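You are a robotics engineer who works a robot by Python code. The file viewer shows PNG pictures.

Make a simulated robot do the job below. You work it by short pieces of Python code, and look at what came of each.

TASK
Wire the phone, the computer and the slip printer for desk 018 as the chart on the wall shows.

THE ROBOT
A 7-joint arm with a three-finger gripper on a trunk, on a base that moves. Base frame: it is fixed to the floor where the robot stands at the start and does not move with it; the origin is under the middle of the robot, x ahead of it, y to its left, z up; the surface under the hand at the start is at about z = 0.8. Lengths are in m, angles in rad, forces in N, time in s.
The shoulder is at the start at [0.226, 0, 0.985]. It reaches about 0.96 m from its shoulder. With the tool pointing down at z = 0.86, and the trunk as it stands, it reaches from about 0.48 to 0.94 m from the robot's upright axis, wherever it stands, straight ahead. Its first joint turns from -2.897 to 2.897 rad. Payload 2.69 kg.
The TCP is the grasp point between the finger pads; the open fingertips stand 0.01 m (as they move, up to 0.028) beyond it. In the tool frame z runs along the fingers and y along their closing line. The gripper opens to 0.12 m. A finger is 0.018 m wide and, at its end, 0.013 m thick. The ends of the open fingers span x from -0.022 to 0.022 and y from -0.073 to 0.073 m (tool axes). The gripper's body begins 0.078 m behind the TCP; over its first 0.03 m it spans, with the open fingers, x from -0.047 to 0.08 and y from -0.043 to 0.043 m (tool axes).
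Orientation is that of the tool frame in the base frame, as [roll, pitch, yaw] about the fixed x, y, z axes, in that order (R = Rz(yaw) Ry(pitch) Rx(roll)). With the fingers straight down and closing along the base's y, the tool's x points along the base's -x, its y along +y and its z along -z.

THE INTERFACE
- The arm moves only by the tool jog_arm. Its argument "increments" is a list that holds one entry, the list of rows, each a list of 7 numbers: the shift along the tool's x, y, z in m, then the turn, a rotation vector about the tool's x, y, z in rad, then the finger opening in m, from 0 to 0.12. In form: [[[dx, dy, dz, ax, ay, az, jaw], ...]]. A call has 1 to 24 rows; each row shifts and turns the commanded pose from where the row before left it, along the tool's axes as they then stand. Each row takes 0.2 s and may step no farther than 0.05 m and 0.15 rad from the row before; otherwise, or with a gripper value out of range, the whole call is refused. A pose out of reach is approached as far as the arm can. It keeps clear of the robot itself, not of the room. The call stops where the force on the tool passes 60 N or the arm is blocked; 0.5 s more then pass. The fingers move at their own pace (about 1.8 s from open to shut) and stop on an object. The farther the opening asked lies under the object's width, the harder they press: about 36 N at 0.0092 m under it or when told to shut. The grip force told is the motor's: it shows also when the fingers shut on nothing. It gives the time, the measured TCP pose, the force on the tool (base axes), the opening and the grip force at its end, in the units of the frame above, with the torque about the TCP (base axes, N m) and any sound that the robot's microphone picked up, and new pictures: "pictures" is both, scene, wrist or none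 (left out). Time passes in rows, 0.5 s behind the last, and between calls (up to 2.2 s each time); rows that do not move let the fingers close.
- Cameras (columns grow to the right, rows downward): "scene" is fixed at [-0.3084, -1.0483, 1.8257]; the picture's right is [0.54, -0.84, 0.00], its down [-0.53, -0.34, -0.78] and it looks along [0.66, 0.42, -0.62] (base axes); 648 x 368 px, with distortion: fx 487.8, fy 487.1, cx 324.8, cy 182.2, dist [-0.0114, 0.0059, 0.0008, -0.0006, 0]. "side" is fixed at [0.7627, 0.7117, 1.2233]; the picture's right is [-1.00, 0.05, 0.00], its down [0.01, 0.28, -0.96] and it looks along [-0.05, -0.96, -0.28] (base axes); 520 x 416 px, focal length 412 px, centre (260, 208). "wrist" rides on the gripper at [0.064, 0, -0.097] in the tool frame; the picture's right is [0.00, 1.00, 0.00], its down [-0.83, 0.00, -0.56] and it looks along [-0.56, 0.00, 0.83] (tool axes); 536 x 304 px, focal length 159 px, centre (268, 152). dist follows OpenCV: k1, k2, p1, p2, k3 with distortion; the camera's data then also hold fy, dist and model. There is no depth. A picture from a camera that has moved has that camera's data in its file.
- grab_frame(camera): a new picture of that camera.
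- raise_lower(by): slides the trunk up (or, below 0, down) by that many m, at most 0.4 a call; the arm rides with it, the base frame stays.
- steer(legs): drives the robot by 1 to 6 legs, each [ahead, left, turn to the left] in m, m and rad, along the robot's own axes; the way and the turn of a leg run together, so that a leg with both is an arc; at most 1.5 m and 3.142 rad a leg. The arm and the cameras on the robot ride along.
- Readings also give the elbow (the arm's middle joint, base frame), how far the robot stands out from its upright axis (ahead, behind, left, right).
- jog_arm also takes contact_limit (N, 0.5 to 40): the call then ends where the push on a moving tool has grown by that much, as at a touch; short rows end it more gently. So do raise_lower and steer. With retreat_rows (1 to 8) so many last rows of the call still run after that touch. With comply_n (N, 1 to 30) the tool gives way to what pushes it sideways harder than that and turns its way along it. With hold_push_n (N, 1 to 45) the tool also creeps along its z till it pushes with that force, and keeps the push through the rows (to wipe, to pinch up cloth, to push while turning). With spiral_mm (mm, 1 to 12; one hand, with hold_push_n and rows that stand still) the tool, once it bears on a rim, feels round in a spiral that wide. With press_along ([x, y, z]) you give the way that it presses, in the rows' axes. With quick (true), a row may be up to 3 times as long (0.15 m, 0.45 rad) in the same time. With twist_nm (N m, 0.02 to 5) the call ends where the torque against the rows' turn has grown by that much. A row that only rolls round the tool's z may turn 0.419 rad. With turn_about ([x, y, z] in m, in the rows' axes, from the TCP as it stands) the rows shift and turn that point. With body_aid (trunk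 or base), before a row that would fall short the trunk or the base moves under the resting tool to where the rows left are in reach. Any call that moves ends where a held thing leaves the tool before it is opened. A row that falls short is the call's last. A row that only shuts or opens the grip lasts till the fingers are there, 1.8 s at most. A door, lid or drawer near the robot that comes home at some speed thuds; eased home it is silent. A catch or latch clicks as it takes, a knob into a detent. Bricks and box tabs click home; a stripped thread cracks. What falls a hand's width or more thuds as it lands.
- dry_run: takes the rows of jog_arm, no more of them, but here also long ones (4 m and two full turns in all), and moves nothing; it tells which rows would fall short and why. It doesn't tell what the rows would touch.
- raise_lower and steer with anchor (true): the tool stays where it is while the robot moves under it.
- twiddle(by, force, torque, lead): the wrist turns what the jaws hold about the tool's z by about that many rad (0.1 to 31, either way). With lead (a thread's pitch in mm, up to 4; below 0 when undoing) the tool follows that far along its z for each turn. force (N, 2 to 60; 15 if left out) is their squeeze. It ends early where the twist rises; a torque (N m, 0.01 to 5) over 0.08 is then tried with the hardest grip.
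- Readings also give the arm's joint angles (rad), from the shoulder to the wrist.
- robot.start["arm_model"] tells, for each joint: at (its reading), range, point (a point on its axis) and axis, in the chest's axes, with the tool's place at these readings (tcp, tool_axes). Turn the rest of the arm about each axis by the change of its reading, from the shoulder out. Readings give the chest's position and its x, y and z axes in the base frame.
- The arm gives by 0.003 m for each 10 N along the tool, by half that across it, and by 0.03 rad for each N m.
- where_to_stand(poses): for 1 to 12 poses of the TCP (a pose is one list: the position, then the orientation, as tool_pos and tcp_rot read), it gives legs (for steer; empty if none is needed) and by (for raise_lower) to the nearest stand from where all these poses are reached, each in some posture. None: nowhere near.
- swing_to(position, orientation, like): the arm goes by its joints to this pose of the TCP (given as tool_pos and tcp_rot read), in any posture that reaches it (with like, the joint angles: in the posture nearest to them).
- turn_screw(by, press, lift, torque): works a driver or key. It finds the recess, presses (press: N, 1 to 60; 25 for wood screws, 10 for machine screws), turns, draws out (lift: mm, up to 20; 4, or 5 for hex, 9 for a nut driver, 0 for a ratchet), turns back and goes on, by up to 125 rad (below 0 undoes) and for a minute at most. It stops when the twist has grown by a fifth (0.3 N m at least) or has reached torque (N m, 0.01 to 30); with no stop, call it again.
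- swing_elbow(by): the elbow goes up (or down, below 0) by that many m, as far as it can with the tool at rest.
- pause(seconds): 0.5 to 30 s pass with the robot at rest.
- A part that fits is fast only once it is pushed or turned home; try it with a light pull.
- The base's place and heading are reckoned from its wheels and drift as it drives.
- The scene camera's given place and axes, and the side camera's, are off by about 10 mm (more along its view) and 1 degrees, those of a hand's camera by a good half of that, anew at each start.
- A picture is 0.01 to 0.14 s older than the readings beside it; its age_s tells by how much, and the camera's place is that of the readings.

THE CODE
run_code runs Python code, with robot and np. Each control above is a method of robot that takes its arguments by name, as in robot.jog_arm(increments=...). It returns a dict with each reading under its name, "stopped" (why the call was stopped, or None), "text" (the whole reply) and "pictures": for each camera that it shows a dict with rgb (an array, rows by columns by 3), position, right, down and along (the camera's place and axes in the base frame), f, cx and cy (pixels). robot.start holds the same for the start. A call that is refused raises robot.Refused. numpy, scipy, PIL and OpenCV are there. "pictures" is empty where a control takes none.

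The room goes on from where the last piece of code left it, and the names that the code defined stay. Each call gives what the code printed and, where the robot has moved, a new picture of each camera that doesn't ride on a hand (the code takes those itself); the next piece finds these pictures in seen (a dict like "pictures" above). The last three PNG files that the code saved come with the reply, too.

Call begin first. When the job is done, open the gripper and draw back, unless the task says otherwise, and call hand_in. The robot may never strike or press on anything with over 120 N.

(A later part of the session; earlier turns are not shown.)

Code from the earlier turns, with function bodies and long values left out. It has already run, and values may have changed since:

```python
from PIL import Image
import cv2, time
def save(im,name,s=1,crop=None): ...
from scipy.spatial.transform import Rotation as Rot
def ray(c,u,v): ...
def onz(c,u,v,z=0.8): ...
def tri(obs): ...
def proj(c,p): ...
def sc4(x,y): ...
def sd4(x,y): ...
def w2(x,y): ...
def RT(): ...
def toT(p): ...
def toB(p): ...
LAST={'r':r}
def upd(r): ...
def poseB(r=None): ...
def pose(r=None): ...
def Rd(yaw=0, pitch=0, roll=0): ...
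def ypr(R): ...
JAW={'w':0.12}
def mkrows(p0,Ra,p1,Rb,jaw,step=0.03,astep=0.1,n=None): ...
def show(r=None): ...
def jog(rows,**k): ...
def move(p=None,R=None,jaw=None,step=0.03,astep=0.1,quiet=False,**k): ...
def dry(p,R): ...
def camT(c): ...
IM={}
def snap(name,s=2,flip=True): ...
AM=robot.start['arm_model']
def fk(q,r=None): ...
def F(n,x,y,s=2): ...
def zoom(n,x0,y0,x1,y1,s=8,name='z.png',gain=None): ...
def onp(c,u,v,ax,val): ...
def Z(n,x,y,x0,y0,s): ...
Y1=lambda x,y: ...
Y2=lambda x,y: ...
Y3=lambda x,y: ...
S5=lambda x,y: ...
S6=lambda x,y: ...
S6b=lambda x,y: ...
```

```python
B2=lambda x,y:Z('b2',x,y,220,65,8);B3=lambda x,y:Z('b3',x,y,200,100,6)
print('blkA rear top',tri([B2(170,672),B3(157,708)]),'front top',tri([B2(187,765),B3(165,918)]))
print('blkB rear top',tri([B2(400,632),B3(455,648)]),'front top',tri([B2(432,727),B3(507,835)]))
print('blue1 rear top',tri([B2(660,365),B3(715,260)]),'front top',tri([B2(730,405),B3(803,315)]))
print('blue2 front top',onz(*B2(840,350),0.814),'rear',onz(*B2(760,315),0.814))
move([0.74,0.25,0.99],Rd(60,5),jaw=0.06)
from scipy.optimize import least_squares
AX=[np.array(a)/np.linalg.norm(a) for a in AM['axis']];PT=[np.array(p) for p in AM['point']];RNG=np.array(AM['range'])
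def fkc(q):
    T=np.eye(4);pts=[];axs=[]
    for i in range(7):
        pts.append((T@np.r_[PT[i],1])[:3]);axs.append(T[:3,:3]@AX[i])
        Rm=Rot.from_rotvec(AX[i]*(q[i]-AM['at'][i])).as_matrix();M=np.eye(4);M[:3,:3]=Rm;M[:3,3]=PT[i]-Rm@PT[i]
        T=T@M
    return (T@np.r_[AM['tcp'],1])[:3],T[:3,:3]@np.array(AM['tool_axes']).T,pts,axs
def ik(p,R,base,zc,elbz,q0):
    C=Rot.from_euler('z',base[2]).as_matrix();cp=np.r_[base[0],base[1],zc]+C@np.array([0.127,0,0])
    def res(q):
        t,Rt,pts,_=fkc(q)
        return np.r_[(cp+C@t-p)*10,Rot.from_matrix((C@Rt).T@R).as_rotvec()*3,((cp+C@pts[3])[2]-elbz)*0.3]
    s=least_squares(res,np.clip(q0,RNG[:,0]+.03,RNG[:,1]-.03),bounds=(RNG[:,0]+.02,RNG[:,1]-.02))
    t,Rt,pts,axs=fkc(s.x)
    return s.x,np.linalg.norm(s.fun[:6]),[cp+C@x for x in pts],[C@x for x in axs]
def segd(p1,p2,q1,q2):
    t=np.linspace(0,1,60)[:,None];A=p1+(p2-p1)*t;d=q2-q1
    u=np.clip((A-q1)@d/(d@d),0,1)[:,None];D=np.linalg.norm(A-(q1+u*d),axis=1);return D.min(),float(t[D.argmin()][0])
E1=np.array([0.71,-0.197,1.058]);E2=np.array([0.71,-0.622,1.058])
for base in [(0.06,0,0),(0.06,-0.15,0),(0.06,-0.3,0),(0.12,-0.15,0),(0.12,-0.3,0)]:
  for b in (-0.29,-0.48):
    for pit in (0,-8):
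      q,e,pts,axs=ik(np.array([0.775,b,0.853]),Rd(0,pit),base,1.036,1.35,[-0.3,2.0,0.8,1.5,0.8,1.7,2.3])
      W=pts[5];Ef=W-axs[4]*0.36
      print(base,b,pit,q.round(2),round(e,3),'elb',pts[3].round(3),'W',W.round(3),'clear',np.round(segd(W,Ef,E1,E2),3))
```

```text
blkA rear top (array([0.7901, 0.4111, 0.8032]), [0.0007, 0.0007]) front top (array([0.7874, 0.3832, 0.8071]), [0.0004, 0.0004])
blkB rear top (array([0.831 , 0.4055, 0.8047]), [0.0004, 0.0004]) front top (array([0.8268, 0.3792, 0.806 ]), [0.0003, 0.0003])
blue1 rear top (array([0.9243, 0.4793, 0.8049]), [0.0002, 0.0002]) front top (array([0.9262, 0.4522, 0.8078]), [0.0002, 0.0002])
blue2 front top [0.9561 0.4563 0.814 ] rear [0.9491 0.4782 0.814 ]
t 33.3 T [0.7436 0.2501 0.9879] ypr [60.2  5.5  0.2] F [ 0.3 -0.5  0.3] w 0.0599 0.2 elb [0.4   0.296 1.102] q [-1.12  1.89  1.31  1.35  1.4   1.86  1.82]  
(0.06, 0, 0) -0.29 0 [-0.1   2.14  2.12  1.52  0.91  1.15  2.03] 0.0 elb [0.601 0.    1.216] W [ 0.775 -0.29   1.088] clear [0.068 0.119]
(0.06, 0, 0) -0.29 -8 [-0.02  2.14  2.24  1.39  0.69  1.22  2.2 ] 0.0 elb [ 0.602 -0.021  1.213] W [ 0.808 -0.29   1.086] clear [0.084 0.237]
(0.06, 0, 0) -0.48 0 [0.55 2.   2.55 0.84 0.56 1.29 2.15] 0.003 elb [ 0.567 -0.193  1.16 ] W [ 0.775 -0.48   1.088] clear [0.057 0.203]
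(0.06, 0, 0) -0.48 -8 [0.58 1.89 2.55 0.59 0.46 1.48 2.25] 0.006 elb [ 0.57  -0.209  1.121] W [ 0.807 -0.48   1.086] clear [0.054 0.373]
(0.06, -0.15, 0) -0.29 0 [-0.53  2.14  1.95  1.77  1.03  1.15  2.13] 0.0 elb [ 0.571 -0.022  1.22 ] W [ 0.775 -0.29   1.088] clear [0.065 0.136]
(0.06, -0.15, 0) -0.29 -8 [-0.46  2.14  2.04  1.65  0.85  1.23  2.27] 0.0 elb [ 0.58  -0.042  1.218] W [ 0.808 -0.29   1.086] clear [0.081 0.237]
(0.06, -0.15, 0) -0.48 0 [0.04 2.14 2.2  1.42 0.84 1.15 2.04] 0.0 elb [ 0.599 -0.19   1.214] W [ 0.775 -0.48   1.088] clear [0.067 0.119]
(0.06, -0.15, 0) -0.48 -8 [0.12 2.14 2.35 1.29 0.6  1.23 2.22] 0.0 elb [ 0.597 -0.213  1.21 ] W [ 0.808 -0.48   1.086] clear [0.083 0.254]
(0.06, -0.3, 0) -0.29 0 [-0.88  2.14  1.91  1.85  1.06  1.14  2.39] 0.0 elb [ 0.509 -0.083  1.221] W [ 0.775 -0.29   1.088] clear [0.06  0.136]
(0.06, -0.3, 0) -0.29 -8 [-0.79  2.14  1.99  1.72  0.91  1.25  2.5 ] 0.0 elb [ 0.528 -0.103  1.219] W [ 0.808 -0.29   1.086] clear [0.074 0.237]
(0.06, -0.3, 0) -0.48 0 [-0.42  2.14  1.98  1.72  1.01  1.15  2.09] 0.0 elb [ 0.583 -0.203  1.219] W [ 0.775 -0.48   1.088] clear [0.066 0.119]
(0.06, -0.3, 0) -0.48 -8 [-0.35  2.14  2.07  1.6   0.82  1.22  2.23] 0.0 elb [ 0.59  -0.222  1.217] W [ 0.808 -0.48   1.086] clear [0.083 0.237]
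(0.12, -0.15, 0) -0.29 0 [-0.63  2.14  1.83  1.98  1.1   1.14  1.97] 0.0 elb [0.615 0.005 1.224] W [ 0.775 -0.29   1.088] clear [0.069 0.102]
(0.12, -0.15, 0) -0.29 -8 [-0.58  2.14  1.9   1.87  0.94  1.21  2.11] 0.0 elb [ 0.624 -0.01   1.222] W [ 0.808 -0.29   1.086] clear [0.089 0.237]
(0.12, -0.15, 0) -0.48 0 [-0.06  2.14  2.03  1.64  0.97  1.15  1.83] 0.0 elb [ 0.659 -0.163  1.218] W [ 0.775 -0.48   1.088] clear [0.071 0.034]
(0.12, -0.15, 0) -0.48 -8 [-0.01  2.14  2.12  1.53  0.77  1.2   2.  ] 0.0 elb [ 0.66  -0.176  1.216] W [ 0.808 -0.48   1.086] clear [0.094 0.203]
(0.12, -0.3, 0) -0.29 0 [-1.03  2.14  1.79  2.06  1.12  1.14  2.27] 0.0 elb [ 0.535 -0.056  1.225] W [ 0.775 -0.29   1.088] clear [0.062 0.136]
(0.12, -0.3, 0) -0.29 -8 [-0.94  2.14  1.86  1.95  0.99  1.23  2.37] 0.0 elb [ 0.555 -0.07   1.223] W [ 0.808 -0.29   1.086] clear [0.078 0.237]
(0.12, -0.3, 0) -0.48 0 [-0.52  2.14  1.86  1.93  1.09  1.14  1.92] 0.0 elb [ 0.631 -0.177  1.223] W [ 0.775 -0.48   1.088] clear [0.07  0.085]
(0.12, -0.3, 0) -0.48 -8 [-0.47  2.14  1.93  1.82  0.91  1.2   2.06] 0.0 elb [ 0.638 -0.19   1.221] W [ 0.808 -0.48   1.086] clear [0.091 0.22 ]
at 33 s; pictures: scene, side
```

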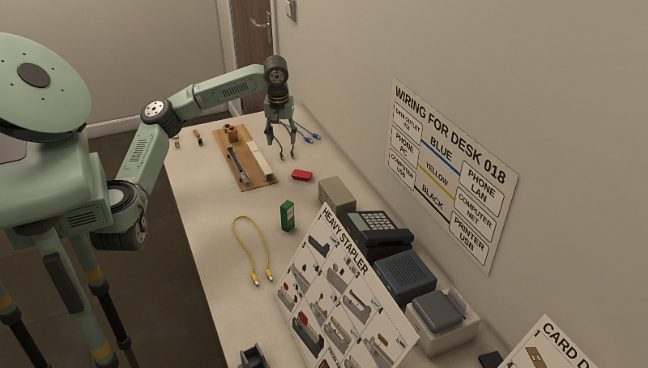

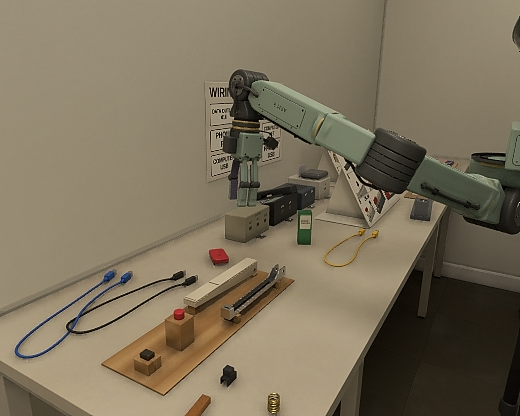

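```python
move([0.55,-0.05,1.05],Rd(20,0),jaw=0.12,quiet=True)
views=[([0.52,-0.30,1.02],Rd(0,10)),([0.48,-0.40,0.97],Rd(25,20)),([0.50,-0.25,0.99],Rd(-30,20)),([0.52,-0.38,1.06],Rd(45,0)),([0.47,-0.33,0.94],Rd(0,25,15)),([0.52,-0.33,1.04],Rd(-20,0,-12)),([0.55,-0.40,1.08],Rd(80,-5,0)),([0.5,-0.3,1.0],Rd(10,5,10))]
for i,(p,R) in enumerate(views):
    move(p,R); snap('c%d'%i,s=0)
save(np.vstack([np.hstack([IM['c%d'%(2*j+i)]['rgb'][::-1,::-1] for i in range(2)]) for j in range(4)]),'cal.png',1)
```

```text
t 38.6 T [ 0.521  -0.3021  1.0247] ypr [0.3 9.9 0.2] F [-0.1  0.   0.8] w 0.1196 0.0 elb [0.533 0.041 1.163] q [-0.21  2.07  1.16  1.86  1.13  1.81  1.37]  
t 40.0 T [ 0.4805 -0.4002  0.9715] ypr [25.  19.8 -0.4] F [-0.3  0.6 -0.4] w 0.1196 0.1 elb [ 0.525 -0.091  1.162] q [0.22 2.08 1.43 1.74 1.28 1.86 0.76]  
t 42.4 T [ 0.5001 -0.2486  0.9905] ypr [-30.6  20.1  -0.1] F [ 0.7  0.2 -1. ] w 0.1196 0.0 elb [0.548 0.116 1.101] q [-0.4   1.85  0.96  2.25  1.31  1.78  1.75]  
t 45.7 T [ 0.5204 -0.3798  1.0597] ypr [45.3  0.1  0.3] F [-0.3 -1.   0.1] w 0.1196 0.0 elb [ 0.53  -0.038  1.175] q [0.05 2.12 1.29 1.49 1.02 1.86 0.67]  
t 48.1 T [ 0.4715 -0.3316  0.9383] ypr [ 0.2 25.4 14.8] F [-0.2 -0.3 -0.2] w 0.1196 0.1 elb [ 0.533 -0.063  1.162] q [0.12 2.09 1.43 2.   1.31 1.91 1.11]  
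t 50.1 T [ 0.52   -0.3311  1.04  ] ypr [-20.1   0.2 -11.9] F [ 0.3 -1.6 -0.4] w 0.1196 0.0 elb [0.56  0.036 1.105] q [-0.17  1.88  1.04  1.76  1.1   1.8   1.73]  
t 54.1 T [ 0.5477 -0.3999  1.0804] ypr [80.1 -5.   0.1] F [0.2 0.2 0.7] w 0.1196 0.1 elb [ 0.531 -0.049  1.169] q [0.08 2.09 1.27 1.36 1.07 1.85 0.14]  
t 57.1 T [ 0.5017 -0.2999  0.9982] ypr [10.2  4.7  9.9] F [ 0.5 -0.   0.4] w 0.1196 0.2 elb [ 0.558 -0.003  1.125] q [-0.06  1.95  1.2   1.81  1.1   2.01  1.11]
at 57 s; pictures: scene, side, cal.png
```

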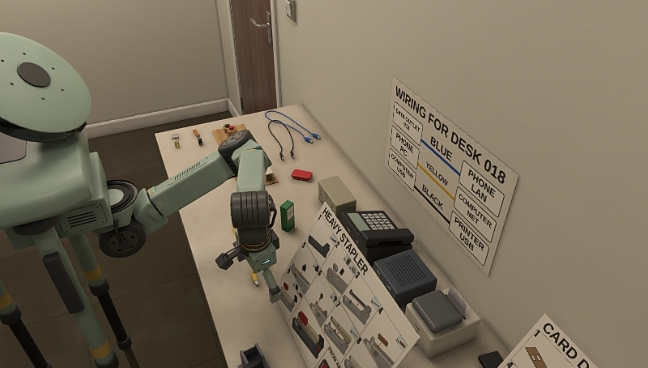

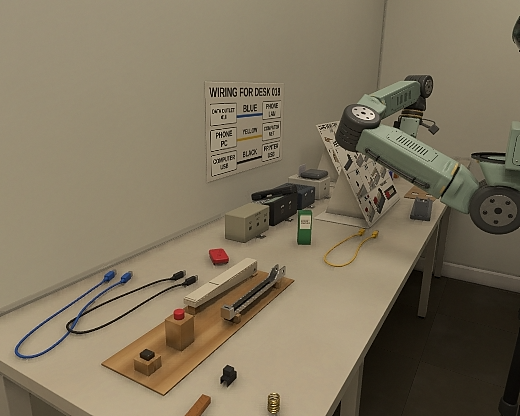

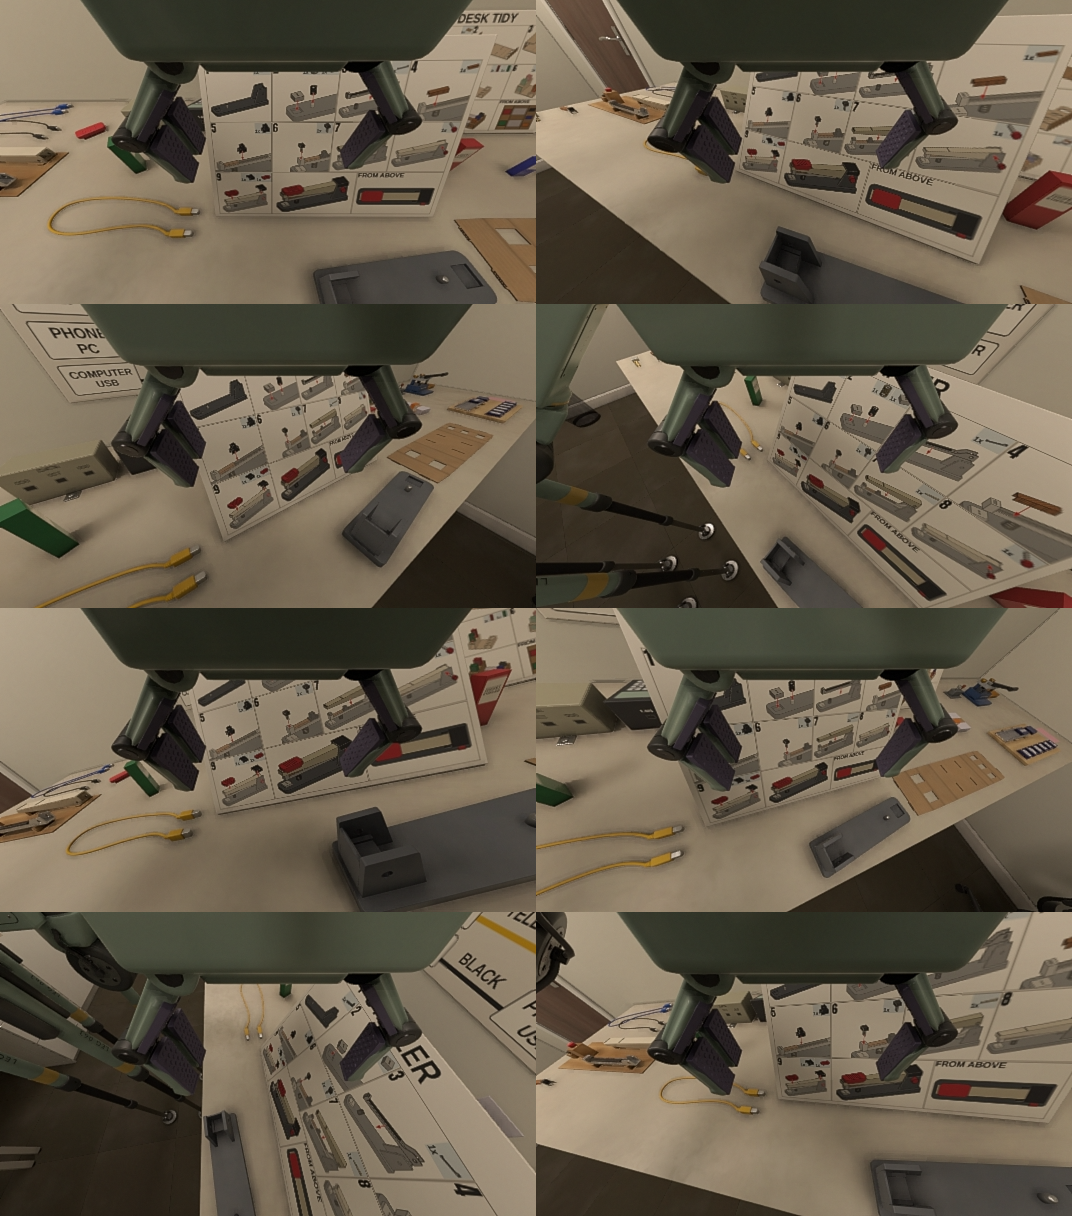

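```python
# gripper mask (raw image coords), from flipped 2x polygons
def gmask():
    m=np.ones((608,1072),np.uint8)
    for poly in [[(140,0),(960,0),(860,130),(700,150),(400,150),(240,130)],[(290,120),(405,120),(420,300),(400,375),(350,375),(210,295)],[(680,120),(800,120),(855,240),(830,280),(720,345),(675,345)]]:
        cv2.fillPoly(m,[np.array(poly)],0)
    return cv2.erode(cv2.resize(m,(536,304),interpolation=cv2.INTER_NEAREST),np.ones((5,5)))[::-1,::-1].copy()
GM=gmask()
O=np.array([0.561,-0.2,0.8]);U=np.array([0,-1,0.]);V=np.array([0.149,0,0.258]);V/=np.linalg.norm(V)
def rect(c,O,U,V,nu,nv,res,mask=GM):
    uu,vv=np.meshgrid(np.arange(nu)*res,np.arange(nv)*res)
    Pw=O+uu[...,None]*U+vv[...,None]*V; q=Pw-c['position'];z=q@c['along']
    x=(c['cx']+c['f']*(q@c['right'])/z-0.5).astype(np.float32);y=(c['cy']+c['f']*(q@c['down'])/z-0.5).astype(np.float32)
    im=cv2.remap(c['rgb'],x,y,cv2.INTER_CUBIC); m=cv2.remap(mask,x,y,cv2.INTER_NEAREST)*(z>0)
    return im,m
names=['c%d'%i for i in range(8)]+['s1','s2','y1']
RE={n:rect(IM[n],O,U,V,425,300,0.001) for n in names}
G={n:cv2.GaussianBlur(cv2.cvtColor(RE[n][0],cv2.COLOR_RGB2GRAY).astype(np.float32),(0,0),1.2) for n in names}
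tracks=[];h=11;S=14
for ref in ['c0','c3','c7','c1']:
    mm=cv2.erode(RE[ref][1].astype(np.uint8),np.ones((2*h+1,2*h+1)))
    cs=cv2.goodFeaturesToTrack(G[ref],40,0.05,14,mask=mm)
    for x,y in cs[:,0].astype(int):
        if x<h+S or y<h+S or x>424-h-S or y>299-h-S: continue
        T=G[ref][y-h:y+h+1,x-h:x+h+1];tr=[]
        for n in names:
            Mx=cv2.matchTemplate(G[n][y-h-S:y+h+S+1,x-h-S:x+h+S+1],T,cv2.TM_CCOEFF_NORMED)
            j,i=np.unravel_index(Mx.argmax(),Mx.shape)
            if Mx.max()<0.88 or i in(0,2*S) or j in (0,2*S): continue
            dx=0.5*(Mx[j,i-1]-Mx[j,i+1])/(Mx[j,i-1]-2*Mx[j,i]+Mx[j,i+1]);dy=0.5*(Mx[j-1,i]-Mx[j+1,i])/(Mx[j-1,i]-2*Mx[j,i]+Mx[j+1,i])
            xx,yy=x+i-S+dx,y+j-S+dy
            if RE[n][1][int(yy)-h:int(yy)+h+1,int(xx)-h:int(xx)+h+1].min()==0: continue
            tr.append((n,proj(IM[n],O+U*xx*0.001+V*yy*0.001)))
        if len(tr)>=4: tracks.append((O+U*x*0.001+V*y*0.001,tr))
print(len(tracks),sum(len(t[1]) for t in tracks),{n:sum(1 for t in tracks for o in t[1] if o[0]==n) for n in names})
for n in ['c0','c3','s1']:
    p,R=IM[n]['pose'];c=IM[n];print(R.T@(c['position']-p),R.T@c['right'],R.T@c['along'])
```

```text
122 879 {'c0': 97, 'c1': 95, 'c2': 84, 'c3': 116, 'c4': 74, 'c5': 74, 'c6': 105, 'c7': 91, 's1': 95, 's2': 46, 'y1': 2}
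[ 0.0633 -0.0016 -0.0974] [ 0.0051  0.9999 -0.0002] [-0.5549  0.0031  0.8319]
[ 0.0666 -0.0005 -0.0966] [0.0027 1.     0.002 ] [-0.5554 -0.0001  0.8315]
[ 0.0659  0.0001 -0.099 ] [0.0035 0.9999 0.0028] [-0.556  -0.0004  0.8311]
at 57 s; pictures: none, as the robot has not moved
```

```python
from scipy.sparse import lil_matrix
CP=np.array([0.064,0,-0.097]); al=np.array([-0.5555,0.0,0.8315]);al/=np.linalg.norm(al)
# nominal given mount from mean of all readings
Ms=[];Ps=[]
for n,c in IM.items():
    p,R=c['pose'];Ps.append(R.T@(c['position']-p));Ms.append(R.T@np.c_[c['right'],c['down'],c['along']])
print(np.mean(Ps,0),np.std(Ps,0)); CR=Rot.from_matrix(Ms).mean().as_matrix(); print(CR); print((Rot.from_matrix(Ms)*Rot.from_matrix(CR).inv()).as_rotvec().std(0))
CP=np.mean(Ps,0)
def toolpose_from_cam(c):
    Rc=np.c_[c['right'],c['down'],c['along']];R=Rot.from_matrix(Rc@CR.T).as_matrix();return c['position']-R@CP,R
def avgpose(c):
    p1,R1=c['pose'];p2,R2=toolpose_from_cam(c);return (p1+p2)/2,Rot.from_matrix([R1,R2]).mean().as_matrix()
nn=names[:10];PR=[avgpose(IM[n]) for n in nn]
obs=[(nn.index(n),k,uv) for k,t in enumerate(tracks) for n,uv in t[1] if n in nn]
oi=np.array([o[0] for o in obs]);ok=np.array([o[1] for o in obs]);ouv=np.array([o[2] for o in obs])
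def unpack(x): return x[:7],x[7:7+60].reshape(10,6),x[67:].reshape(-1,3)
def resid(x):
    m,d,X=unpack(x)
    cp=CP+m[:3];cr=CR@Rot.from_rotvec(m[3:6]).as_matrix();f=158.9+m[6]
    Rs=np.array([PR[i][1]@Rot.from_rotvec(d[i,3:]).as_matrix() for i in range(10)]);ps=np.array([PR[i][0]+d[i,:3] for i in range(10)])
    C=ps+Rs@cp;RC=Rs@cr
    q=np.einsum('nij,ni->nj',RC[oi],X[ok]-C[oi]);uv=q[:,:2]/q[:,2:]*f+[268,152]
    return np.r_[((uv-ouv)/0.25).ravel(),(d[:,:3]/0.0008).ravel(),(d[:,3:]/0.0025).ravel(),m[:3]/0.006,m[3:6]/0.012,m[6]/1.0]
x0=np.r_[np.zeros(67),np.array([t[0] for t in tracks]).ravel()]
s=least_squares(resid,x0,loss='soft_l1',x_scale=np.r_[np.full(6,.001),.1,np.full(len(x0)-7,.001)],max_nfev=40)
m,d,X=unpack(s.x);print(m,np.degrees(m[3:6]));print(np.sqrt(np.mean(resid(s.x)[:2*len(obs)]**2))*0.25);print(d*1000)
cov=np.linalg.inv(s.jac.T@s.jac);print(np.sqrt(np.diag(cov))[:7])
Xc=X.mean(0);n_=np.linalg.svd(X-Xc)[2][2];print(Xc,n_,np.std((X-Xc)@n_))
```

```text
[ 0.0646 -0.0006 -0.0978] [0.0009 0.001  0.0007]
[[ 0.0043 -0.8311 -0.5561]
 [ 1.      0.0038  0.0021]
 [ 0.0004 -0.5561  0.8311]]
[0.0013 0.0015 0.0014]
[ 0.0052  0.0014 -0.0104  0.0059  0.0088 -0.0007 -0.2871] [ 0.3403  0.5061 -0.0405]
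0.1569915923597726
[[ 0.2728 -1.0202 -0.1872 -0.9284  2.3042  0.3547]
 [-0.7131 -0.8263 -0.1684  0.92   -1.5233  0.9287]
 [ 0.2563  0.0445  0.1669  0.1595  0.0091 -1.1163]
 [-0.1567 -0.109  -0.5449 -0.5394  0.3855 -1.048 ]
 [-0.012   0.4129  0.4161 -1.0197 -0.0354  0.3689]
 [ 0.0844  0.4274 -0.4144 -0.8027 -1.7506 -5.5133]
 [ 0.4054  0.5371 -0.2123 -0.2318  2.8941  0.3458]
 [-0.0626  0.3002  0.4393  0.4322 -1.6705  1.2613]
 [-0.6636 -0.2036  0.5579  0.9889 -0.1877  1.783 ]
 [ 0.3536 -0.0056 -0.0046  0.7902  0.61   -0.4315]]
[0.0009 0.0009 0.0018 0.002  0.0022 0.0022 0.3775]
[ 0.6122 -0.3989  0.9062] [ 0.8669  0.0076 -0.4984] 0.00047736994004844165
at 57 s; pictures: none, as the robot has not moved
```

```python
CAL={'p':CP+m[:3],'R':CR@Rot.from_rotvec(m[3:6]).as_matrix(),'f':158.9+m[6]}
def camfrom(p,R,rgb=None):
    Rc=R@CAL['R'];return dict(rgb=rgb,position=p+R@CAL['p'],right=Rc[:,0],down=Rc[:,1],along=Rc[:,2],f=CAL['f'],cx=268.,cy=152.,pose=(p,R))
RAW=dict(IM)
for n in RAW:
    p,R=avgpose(RAW[n]);IM[n]=camfrom(p,R,RAW[n]['rgb'])
TC=camfrom(np.zeros(3),np.eye(3))
def fl(uv,s=2): return (np.array([536,304])-uv)*s
nom=dict(TC);nom['position']=CP;nom['right'],nom['down'],nom['along']=CR.T
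for p in [(0.009,-0.06,0.01),(-0.009,-0.06,0.01),(0.022,0.06,0.01),(0.004,0.06,0.01),(-0.004,0.06,0.01),(-0.022,0.06,0.01)]: print(p,fl(proj(TC,p)),fl(proj(nom,p)))
zoom('s3',170,110,380,200,6,'z1.png')
print('base corner',tri([F('s2',704,361),F('s3',853,462),F('s4',932,444),F('s5',931,420),F('s6',721,421),F('s7',623,314)]))
print('018',tri([F('s2',535,295),F('s3',581,353),F('s4',592,313),F('s5',526,262),F('s7',372,425)]))
print('LAN',tri([F('s4',771,311),F('s6',544,267),F('s7',493,312)]))
print('PC',tri([F('s4',860,311),F('s5',847,262),F('s6',648,265),F('s7',538,270)]))
print('stand TL',tri([F('s1',639,148),F('s2',982,205)]))
print('stand BL',tri([F('s1',604,437),F('s2',770,567),F('y1',772,402),F('y2',657,413),F('y3',707,410),F('s7',857,458)]))
print(tri([Y1(635,795),Y2(345,530),Y3(695,325)]),tri([Y1(465,297),Y2(655,372),Y3(962,308)]))
```

```text
(0.009, -0.06, 0.01) [686.0936 339.3255] [693.08   340.6963]
(-0.009, -0.06, 0.01) [675.9572 303.147 ] [681.2117 301.4905]
(0.022, 0.06, 0.01) [389.7172 367.0017] [366.9828 371.9081]
(0.004, 0.06, 0.01) [400.8354 327.2334] [380.8865 327.9542]
(-0.004, 0.06, 0.01) [405.2709 311.3684] [386.3673 310.6276]
(-0.022, 0.06, 0.01) [414.2964 279.0853] [397.4061 275.7304]
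base corner (array([ 0.7452, -0.1949,  0.8021]), [0.0009, 0.0002, 0.0014, 0.0016, 0.001, 0.0017])
018 (array([0.8155, 0.0077, 0.8382]), [0.0005, 0.0005, 0.0007, 0.0007, 0.0003])
LAN (array([ 0.8156, -0.1045,  0.8402]), [0.0005, 0.0005, 0.0006])
PC (array([ 0.8165, -0.1598,  0.8396]), [0.0012, 0.0013, 0.0002, 0.0005])
stand TL (array([ 0.7043, -0.193 ,  1.0663]), [0.0004, 0.0004])
stand BL (array([ 0.5545, -0.1979,  0.8049]), [0.001, 0.001, 0.0006, 0.0011, 0.0011, 0.0005])
(array([ 0.516 , -0.1493,  0.8148]), [0.0009, 0.0001, 0.0009]) (array([ 0.5561, -0.1493,  0.8027]), [0.0009, 0.0004, 0.0005])
at 57 s; pictures: z1.png
```

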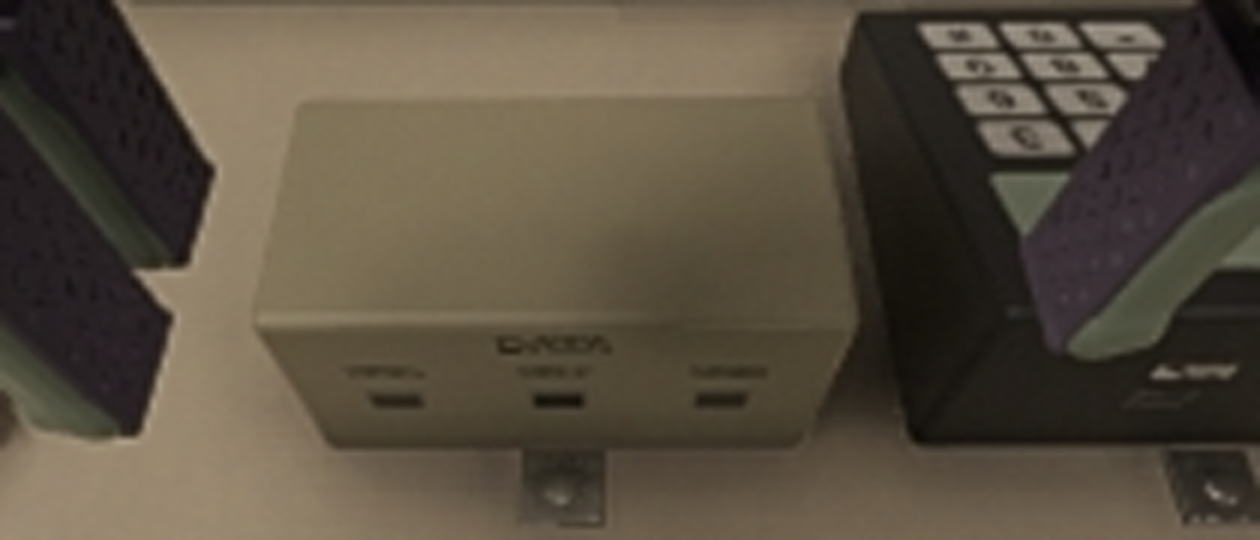

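```python
for i in range(3):
    c=robot.grab_frame(camera='wrist'); print(c.keys() if i==0 else '',toolpose_from_cam(camT(c['pictures']['wrist']))[0])
for i in range(3):
    r=upd(robot.pause(seconds=0.5)); print(r['t'],pose()[0],ypr(pose()[1]),fk(r['joint angles'])[0])
for i in range(3):
    r=jog([[0,0,0,0,0,0,0.12]]); print(r['t'],pose()[0],ypr(pose()[1]),fk(r['joint angles'])[0])
for i in range(6):
    r=jog([[0,0.005*(-1)**i,0,0,0,0,0.12]]); print(r['t'],pose()[0],ypr(pose()[1]),fk(r['joint angles'])[0])
print(r['text'])
```

```text
dict_keys(['stopped', 'text', 'taken', 'pictures']) [ 0.5012 -0.2986  0.9982]
 [ 0.5012 -0.2986  0.9982]
 [ 0.5012 -0.2986  0.9982]
57.6 [ 0.5017 -0.2998  0.9982] [9.9664 4.8842 9.7965] [ 0.5012 -0.2982  0.9982]
58.1 [ 0.5017 -0.2998  0.9982] [10.158   5.0005  9.7948] [ 0.5011 -0.2983  0.9982]
58.6 [ 0.5017 -0.2998  0.9982] [10.158   5.0005  9.7948] [ 0.5011 -0.2983  0.9982]
58.8 [ 0.5017 -0.2998  0.9982] [9.9091 4.8842 9.7965] [ 0.5011 -0.2983  0.9982]
59.1 [ 0.5017 -0.2998  0.9982] [10.1233  4.7688  9.8553] [ 0.5011 -0.2983  0.9982]
59.4 [ 0.5017 -0.2998  0.9982] [9.9664 4.8842 9.7965] [ 0.5011 -0.2983  0.9982]
60.0 [ 0.5    -0.2934  0.9992] [10.1383  4.8842  9.7965] [ 0.5005 -0.2931  0.9989]
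60.6 [ 0.5019 -0.299   0.9989] [10.0958  4.8868  9.9678] [ 0.501  -0.2989  0.9987]
61.3 [ 0.503  -0.2951  0.9996] [10.0859  4.8851  9.8536] [ 0.5013 -0.2933  0.9991]
61.7 [ 0.5021 -0.2976  0.9976] [10.2004  4.8286  9.9686] [ 0.5021 -0.2977  0.9977]
62.3 [ 0.5008 -0.2951  1.0009] [10.0336  4.9424  9.7957] [ 0.5001 -0.2943  0.9999]
62.8 [ 0.502  -0.2989  0.9972] [10.0859  4.8851  9.8536] [ 0.5018 -0.2978  0.9988]
t: 62.8
tool_pos: [0.2493, -0.5284, 0.9972]
tcp_rot: [2.969, 0.084, 2.71]
wrist_force: [-0.5, 0.6, -0.9]
wrist_torque: [0.01, -0.03, 0.01]
width: 0.1196
finger_force: 0.1
joint angles: [-0.077, 1.979, 1.213, 1.805, 1.08, 1.986, 1.131]
elbow: [0.4577, -0.3081, 1.1347]
joints allow a turn about the tool's z of: [1.745, -4.189]
trunk travel left (down, up): [-0.557, 0.056]
robot x, y, heading: [0.0006, -0.002, -0.577]
stands out: [0.625, 0.306, 0.306, 0.401]
chest position: [0.1057, -0.0679, 0.9799]
chest axes: [[0.8383, -0.5452, -0.0001], [0.5452, 0.8383, 0.0], [0.0001, 0.0, 1.0]]
at 63 s; pictures: scene, side
```

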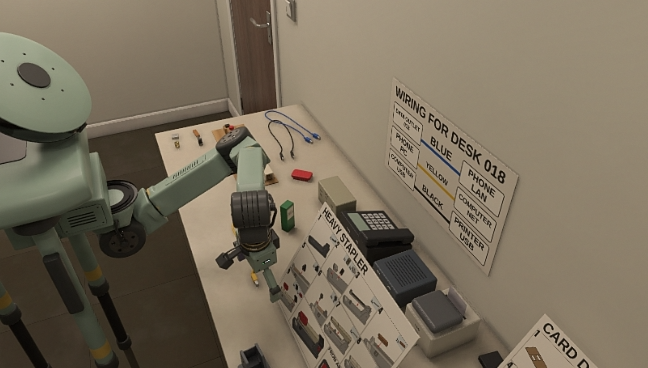

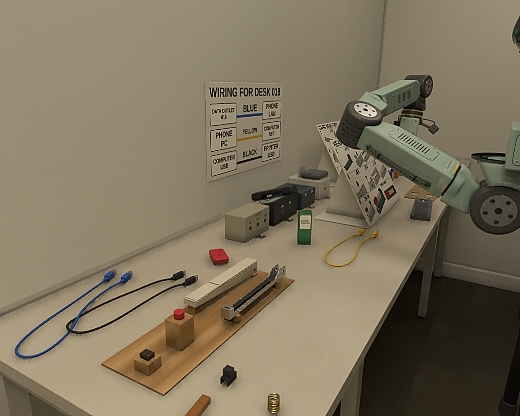

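```python
for wt in (0.0,0.5,1.0):
    PR=[]
    for n in nn:
        p1,R1=RAW[n]['pose'];p2,R2=toolpose_from_cam(RAW[n]);PR.append((p1*(1-wt)+p2*wt,Rot.from_matrix([R1,R2]).mean(weights=[1-wt+1e-9,wt+1e-9]).as_matrix()))
    s=least_squares(resid,s.x,loss='soft_l1',x_scale=np.r_[np.full(6,.001),.1,np.full(len(x0)-7,.001)],max_nfev=15)
    m_,d_,X_=unpack(s.x);print(wt,m_,np.sqrt((d_**2).mean(0))*1000)
```

```text
0.0 [ 0.0049  0.0016 -0.0084  0.0058  0.0076 -0.0008 -0.2515] [0.6093 0.7592 0.6012 1.1591 1.8135 2.0562]
0.5 [ 0.0052  0.0014 -0.0104  0.0059  0.0088 -0.0007 -0.287 ] [0.376  0.5011 0.3581 0.7451 1.4973 1.9733]
1.0 [ 0.0053  0.0011 -0.0121  0.0063  0.0101 -0.0006 -0.3135] [0.3554 0.5148 0.2855 0.7187 1.4264 2.0983]
at 63 s; pictures: none, as the robot has not moved
```

```python
ST={}
def meas():
    c=camT(robot.grab_frame(camera='wrist')['pictures']['wrist']); p2,R2=toolpose_from_cam(c);p1,R1=pose()
    ST['img']=c['rgb']
    return 0.3*p1+0.7*p2,Rot.from_matrix([R1,R2]).mean().as_matrix()
def sync(): ST['p'],ST['R']=meas()
sync()
def est(): return ST['p'].copy(),ST['R'].copy()
def jog(rows,**k):
    p,R=est()
    r=upd(robot.jog_arm(increments=[rows],**k))
    for row in rows:
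        p=p+R@np.array(row[:3]);R=R@Rot.from_rotvec(row[3:6]).as_matrix()
    pm,Rm=meas();ST['pm'],ST['Rm']=pm,Rm
    dr=Rot.from_matrix(R.T@Rm).as_rotvec()
    if r['stopped'] or np.linalg.norm(pm-p)>0.004 or np.linalg.norm(dr)>0.03 or any(x in k for x in('hold_push_n','comply_n','turn_about')): ST['p'],ST['R']=pm,Rm
    else: ST['p'],ST['R']=p+0.35*(pm-p),R@Rot.from_rotvec(0.35*dr).as_matrix()
    return r
STD=('t:','tool_pos','tcp_rot','wrist_','width','finger_force','joint angles','elbow','joints allow','trunk travel','robot x','stands out','chest')
def show(r=None):
    r=r or LAST['r'];p,R=ST.get('pm',ST['p']),ST.get('Rm',ST['R'])
    print('t',r['t'],'T',p,'ypr',ypr(R).round(1),'F',(RT().T@np.array(r['wrist_force'])).round(1),'w',r['width'],r['finger_force'],'elb',toT(r['elbow']).round(3),'q',np.array(r['joint angles']).round(2),('STOP '+str(r['stopped'])) if r['stopped'] else '')
    for l in r['text'].split('\n'):
        if l and not l.startswith(STD): print('   >>',l)
def odd(r): return r['stopped'] or any(l and not l.startswith(STD) for l in r['text'].split('\n'))
def move(p=None,R=None,jaw=None,step=0.03,astep=0.1,quiet=False,hold=0,**k):
    p0,Ra=est()
    p1=p0 if p is None else np.array(p,float); Rb=Ra if R is None else R
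    if jaw is not None: JAW['w']=jaw
    rows=mkrows(p0,Ra,p1,Rb,JAW['w'],step,astep)+[[0,0,0,0,0,0,JAW['w']]]*hold
    for i in range(0,len(rows),24):
        r=jog(rows[i:i+24],**k)
        if r['stopped'] or 'out of reach' in r['text']: break
    if not quiet or odd(r): show(r)
    return r
def rel(d,**k): return move(est()[0]+np.array(d,float),**k)
def grip(wd,hold=2):
    JAW['w']=wd; r=jog([[0,0,0,0,0,0,wd]]*(1+hold)); show(r); return r
def dry(p,R):
    p0,Ra=est()
    r=robot.dry_run(increments=[mkrows(p0,Ra,np.array(p,float),R,JAW['w'],0.05,0.15,n=12)]); print(r['text']); return r
def snap(name,s=2):
    pm,Rm=meas();p,R=est()
    if np.linalg.norm(pm-p)<0.002: pm=(pm+p)/2
    c=camfrom(pm,Rm,ST['img']);IM[name]=c
    if s: save(c['rgb'][::-1,::-1],name+'.png',s)
    return c
def other(fn,**k):
    r=upd(fn(**k)); sync(); ST['pm'],ST['Rm']=est(); show(r); return r
move([0.48,-0.10,0.98],Rd(90,0),jaw=0.03)
move([0.47,-0.10,0.84],Rd(90,0),hold=3)
r=move([0.47,-0.10,0.82],step=0.002,contact_limit=3)
r=other(robot.pause,seconds=0.5)
snap('t1')
rel([0,0,0.03])
```

```text
t 66.3 T [ 0.4798 -0.1004  0.9809] ypr [89.9  0.  -0.2] F [-0.4 -0.1 -0.1] w 0.0301 0.0 elb [0.437 0.25  1.143] q [-0.94  1.97  0.94  2.29  0.86  1.72  0.05] 
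t 67.9 T [ 0.47   -0.1004  0.8402] ypr [89.9  0.2  0. ] F [1.5 0.1 0.7] w 0.0301 0.1 elb [0.454 0.259 1.09 ] q [-0.92  1.86  1.29  2.53  1.18  1.49 -0.04] 
   >> mean force: [-0.18, -0.2, -0.73]
t 70.2 T [ 0.4694 -0.1004  0.8272] ypr [89.9  0.2  0. ] F [-0.1 -0.3  0. ] w 0.0301 0.1 elb [0.456 0.26  1.086] q [-0.92  1.85  1.33  2.54  1.21  1.47 -0.05] STOP stopped in row 9: the force on the tool changed by as much as was asked; the commanded pose now lies on the row's line, as far along as the tool got
   >> stopped in row 9: the force on the tool changed by as much as was asked; the commanded pose now lies on the row's line, as far along as the tool got
t 70.7 T [ 0.4701 -0.099   0.829 ] ypr [89.9  0.2  0. ] F [ 0.  -0.9  0.3] w 0.0301 0.1 elb [0.456 0.26  1.089] q [-0.92  1.85  1.33  2.54  1.21  1.47 -0.05] 
   >> mean force: [-0.26, 0.0, -0.1]
t 71.4 T [ 0.4702 -0.0991  0.8586] ypr [89.9  0.2 -0.1] F [ 0.1 -0.5  0.2] w 0.0301 0.1 elb [0.451 0.264 1.099] q [-0.94  1.88  1.23  2.52  1.12  1.52 -0.03]
at 71 s; pictures: scene, side, t1.png
```

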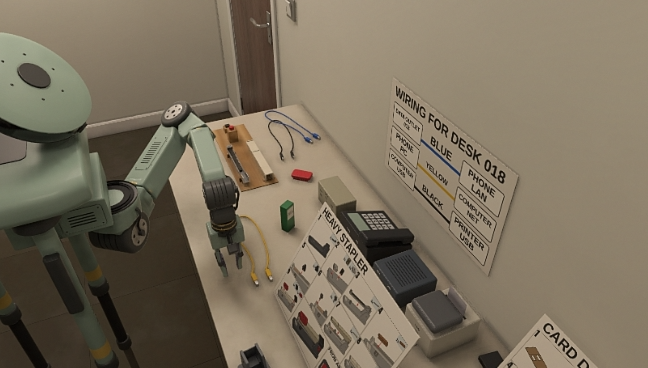

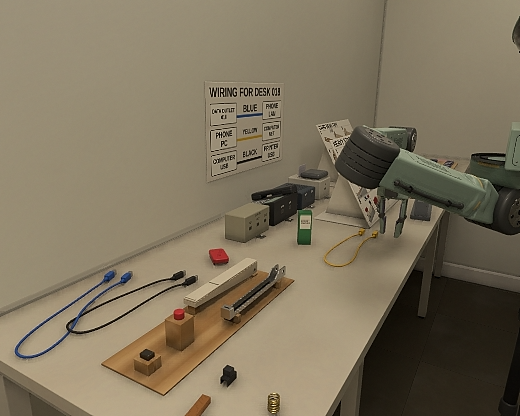

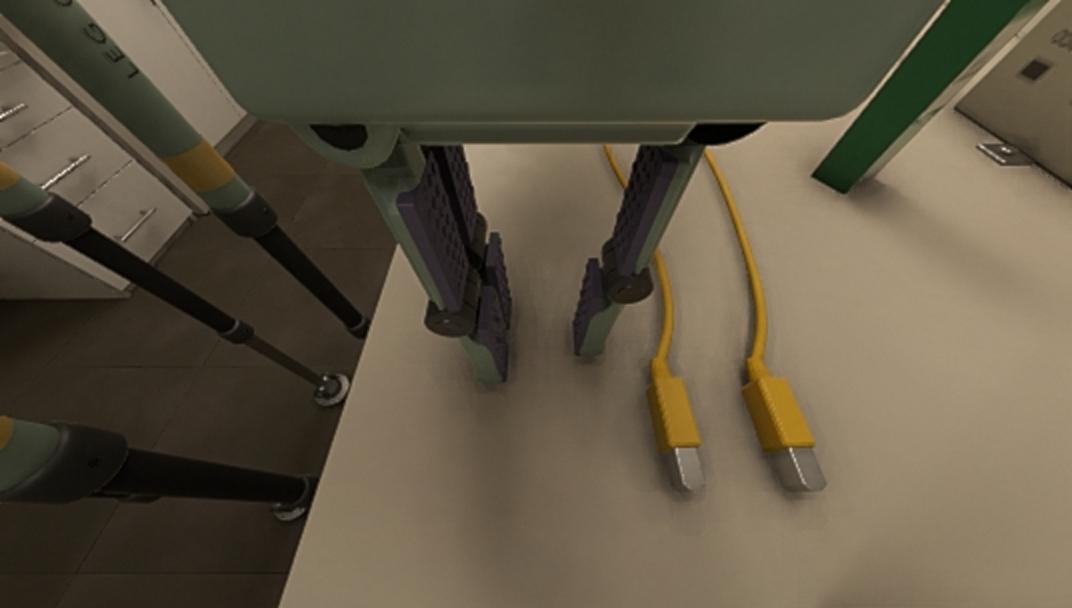

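```python
for x,y in [(655,378),(683,377),(668,446),(700,445),(757,378),(786,377),(778,446),(815,445)]: print((x,y),onz(*F('t1',x,y),0.8148))
move([0.5215,-0.137,0.86],Rd(90,0),jaw=0.03)
move([0.5215,-0.137,0.832],step=0.01,hold=2); snap('t2')
```

```text
(655, 378) [ 0.5154 -0.1233  0.8148]
(683, 377) [ 0.5267 -0.1228  0.8148]
(668, 446) [ 0.515  -0.1484  0.8148]
(700, 445) [ 0.5264 -0.148   0.8148]
(757, 378) [ 0.5559 -0.1231  0.8148]
(786, 377) [ 0.5676 -0.1226  0.8148]
(778, 446) [ 0.5539 -0.1482  0.8148]
(815, 445) [ 0.5671 -0.1478  0.8148]
t 72.5 T [ 0.5222 -0.1378  0.8593] ypr [89.8  0.2  0.2] F [ 0.1 -0.5 -0.3] w 0.0301 0.1 elb [0.486 0.217 1.104] q [-0.78  1.9   1.34  2.33  1.17  1.52  0.01] 
t 73.5 T [ 0.5219 -0.137   0.8314] ypr [89.9  0.1  0.1] F [-0.4 -0.   0.4] w 0.0301 0.1 elb [0.491 0.222 1.09 ] q [-0.77  1.87  1.4   2.36  1.24  1.47 -0.01] 
   >> mean force: [0.44, -0.22, -0.45]
at 74 s; pictures: scene, side, t2.png
```

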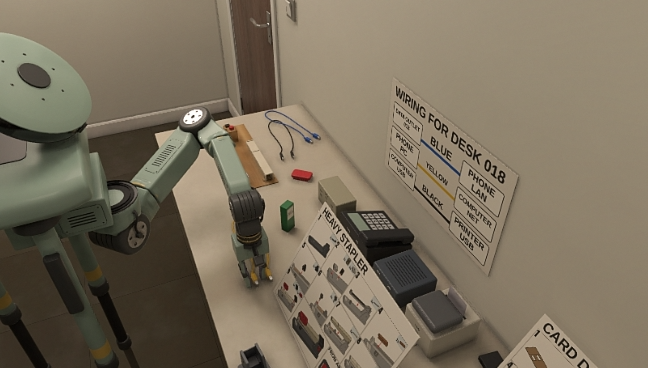

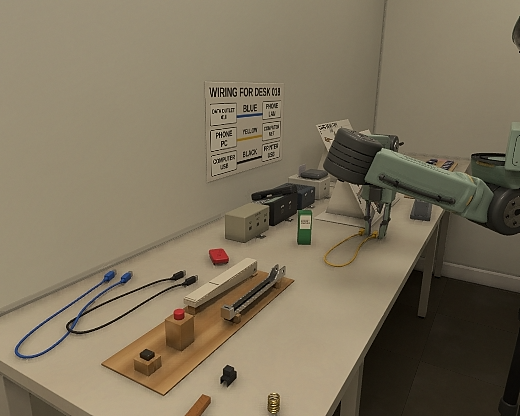

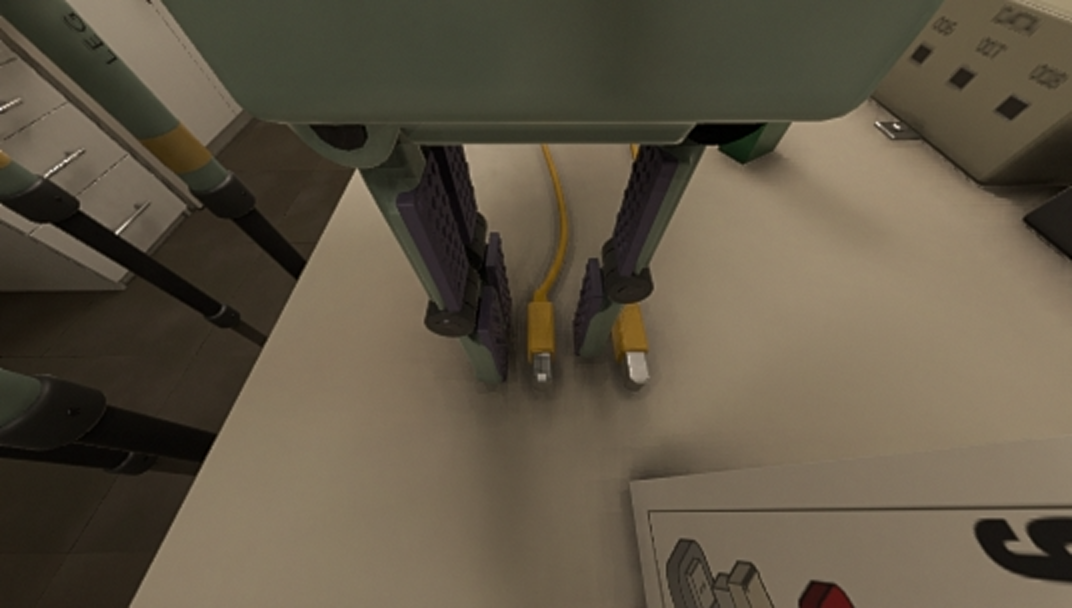

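```python
grip(0.016,0)
grip(0.006,3); snap('t3')
rel([0,0,0.05],step=0.015); snap('t4')
```

```text
t 74.3 T [ 0.5219 -0.137   0.8314] ypr [89.9  0.1  0.1] F [-0.4  0.7 -0.3] w 0.0158 0.1 elb [0.491 0.222 1.09 ] q [-0.77  1.87  1.4   2.36  1.24  1.47 -0.01] 
   >> mean force: [-0.16, -0.13, -0.15]
t 75.7 T [ 0.5219 -0.137   0.8314] ypr [89.9  0.1  0.1] F [0.1 1.1 0.2] w 0.0117 22.6 elb [0.491 0.222 1.09 ] q [-0.77  1.87  1.4   2.36  1.24  1.47 -0.01] 
   >> mean force: [-0.3, -0.02, 0.08]
t 76.9 T [ 0.5201 -0.1367  0.8824] ypr [89.9  0.2  0. ] F [-0.9  0.5  0.3] w 0.0117 22.0 elb [0.481 0.223 1.113] q [-0.79  1.92  1.27  2.31  1.12  1.55  0.02]
at 77 s; pictures: scene, side, t3.png, t4.png
```

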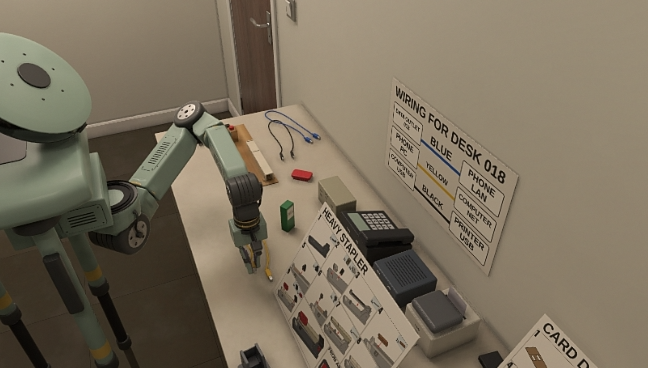

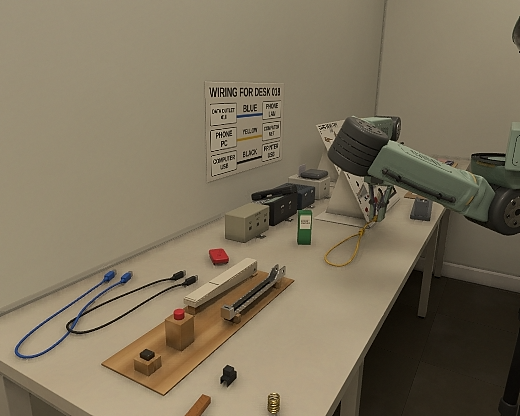

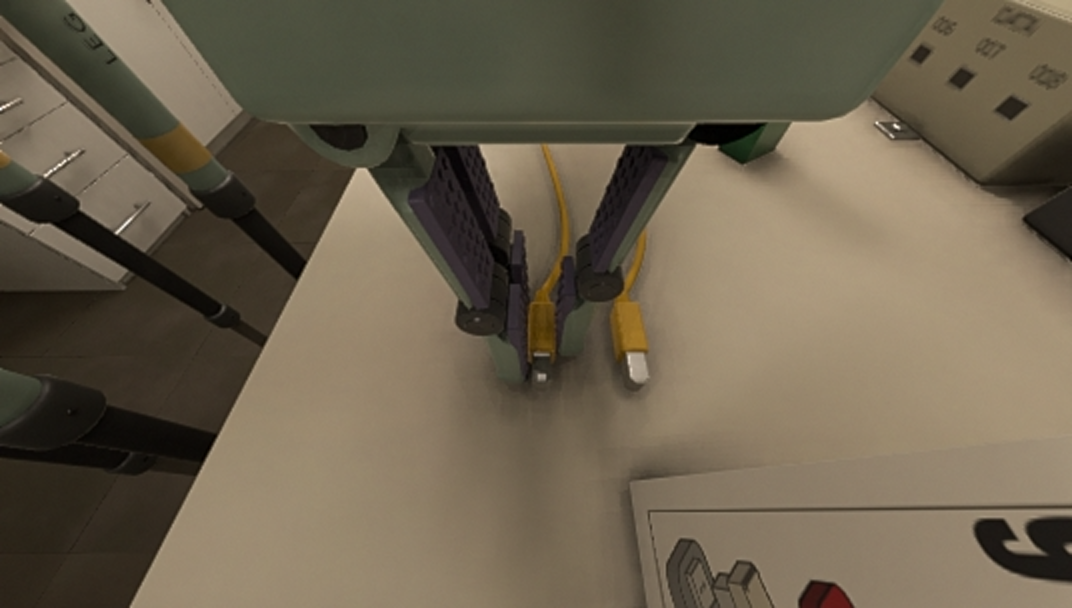

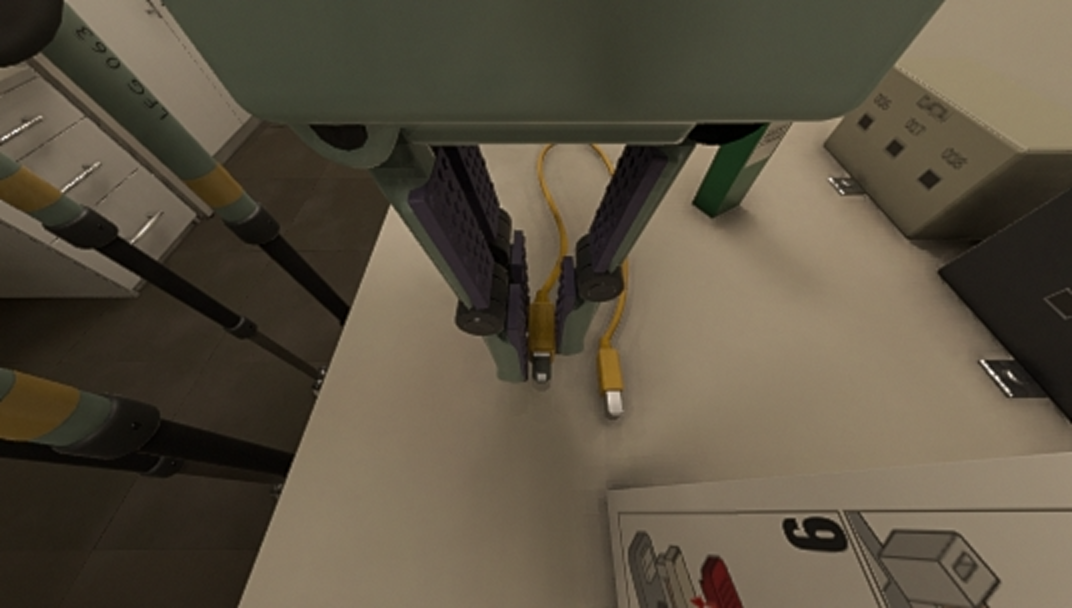

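```python
ONE=np.ones((304,536),np.uint8)
def face(n,b0,b1,a=0.8157,z0=0.80,z1=0.88,res=0.0002):
    im,_=rect(IM[n],np.array([a,b0,z1]),np.array([0,-1.,0]),np.array([0,0,-1.]),int(round((b0-b1)/res)),int(round((z1-z0)/res)),res,ONE); return im
Image.fromarray(np.vstack([face(n,0.11,-0.13,z0=0.82,z1=0.86) for n in ['s4','s5','s6','t2','y3']])).save('z1.png')
```

```text
at 77 s; pictures: z1.png
```

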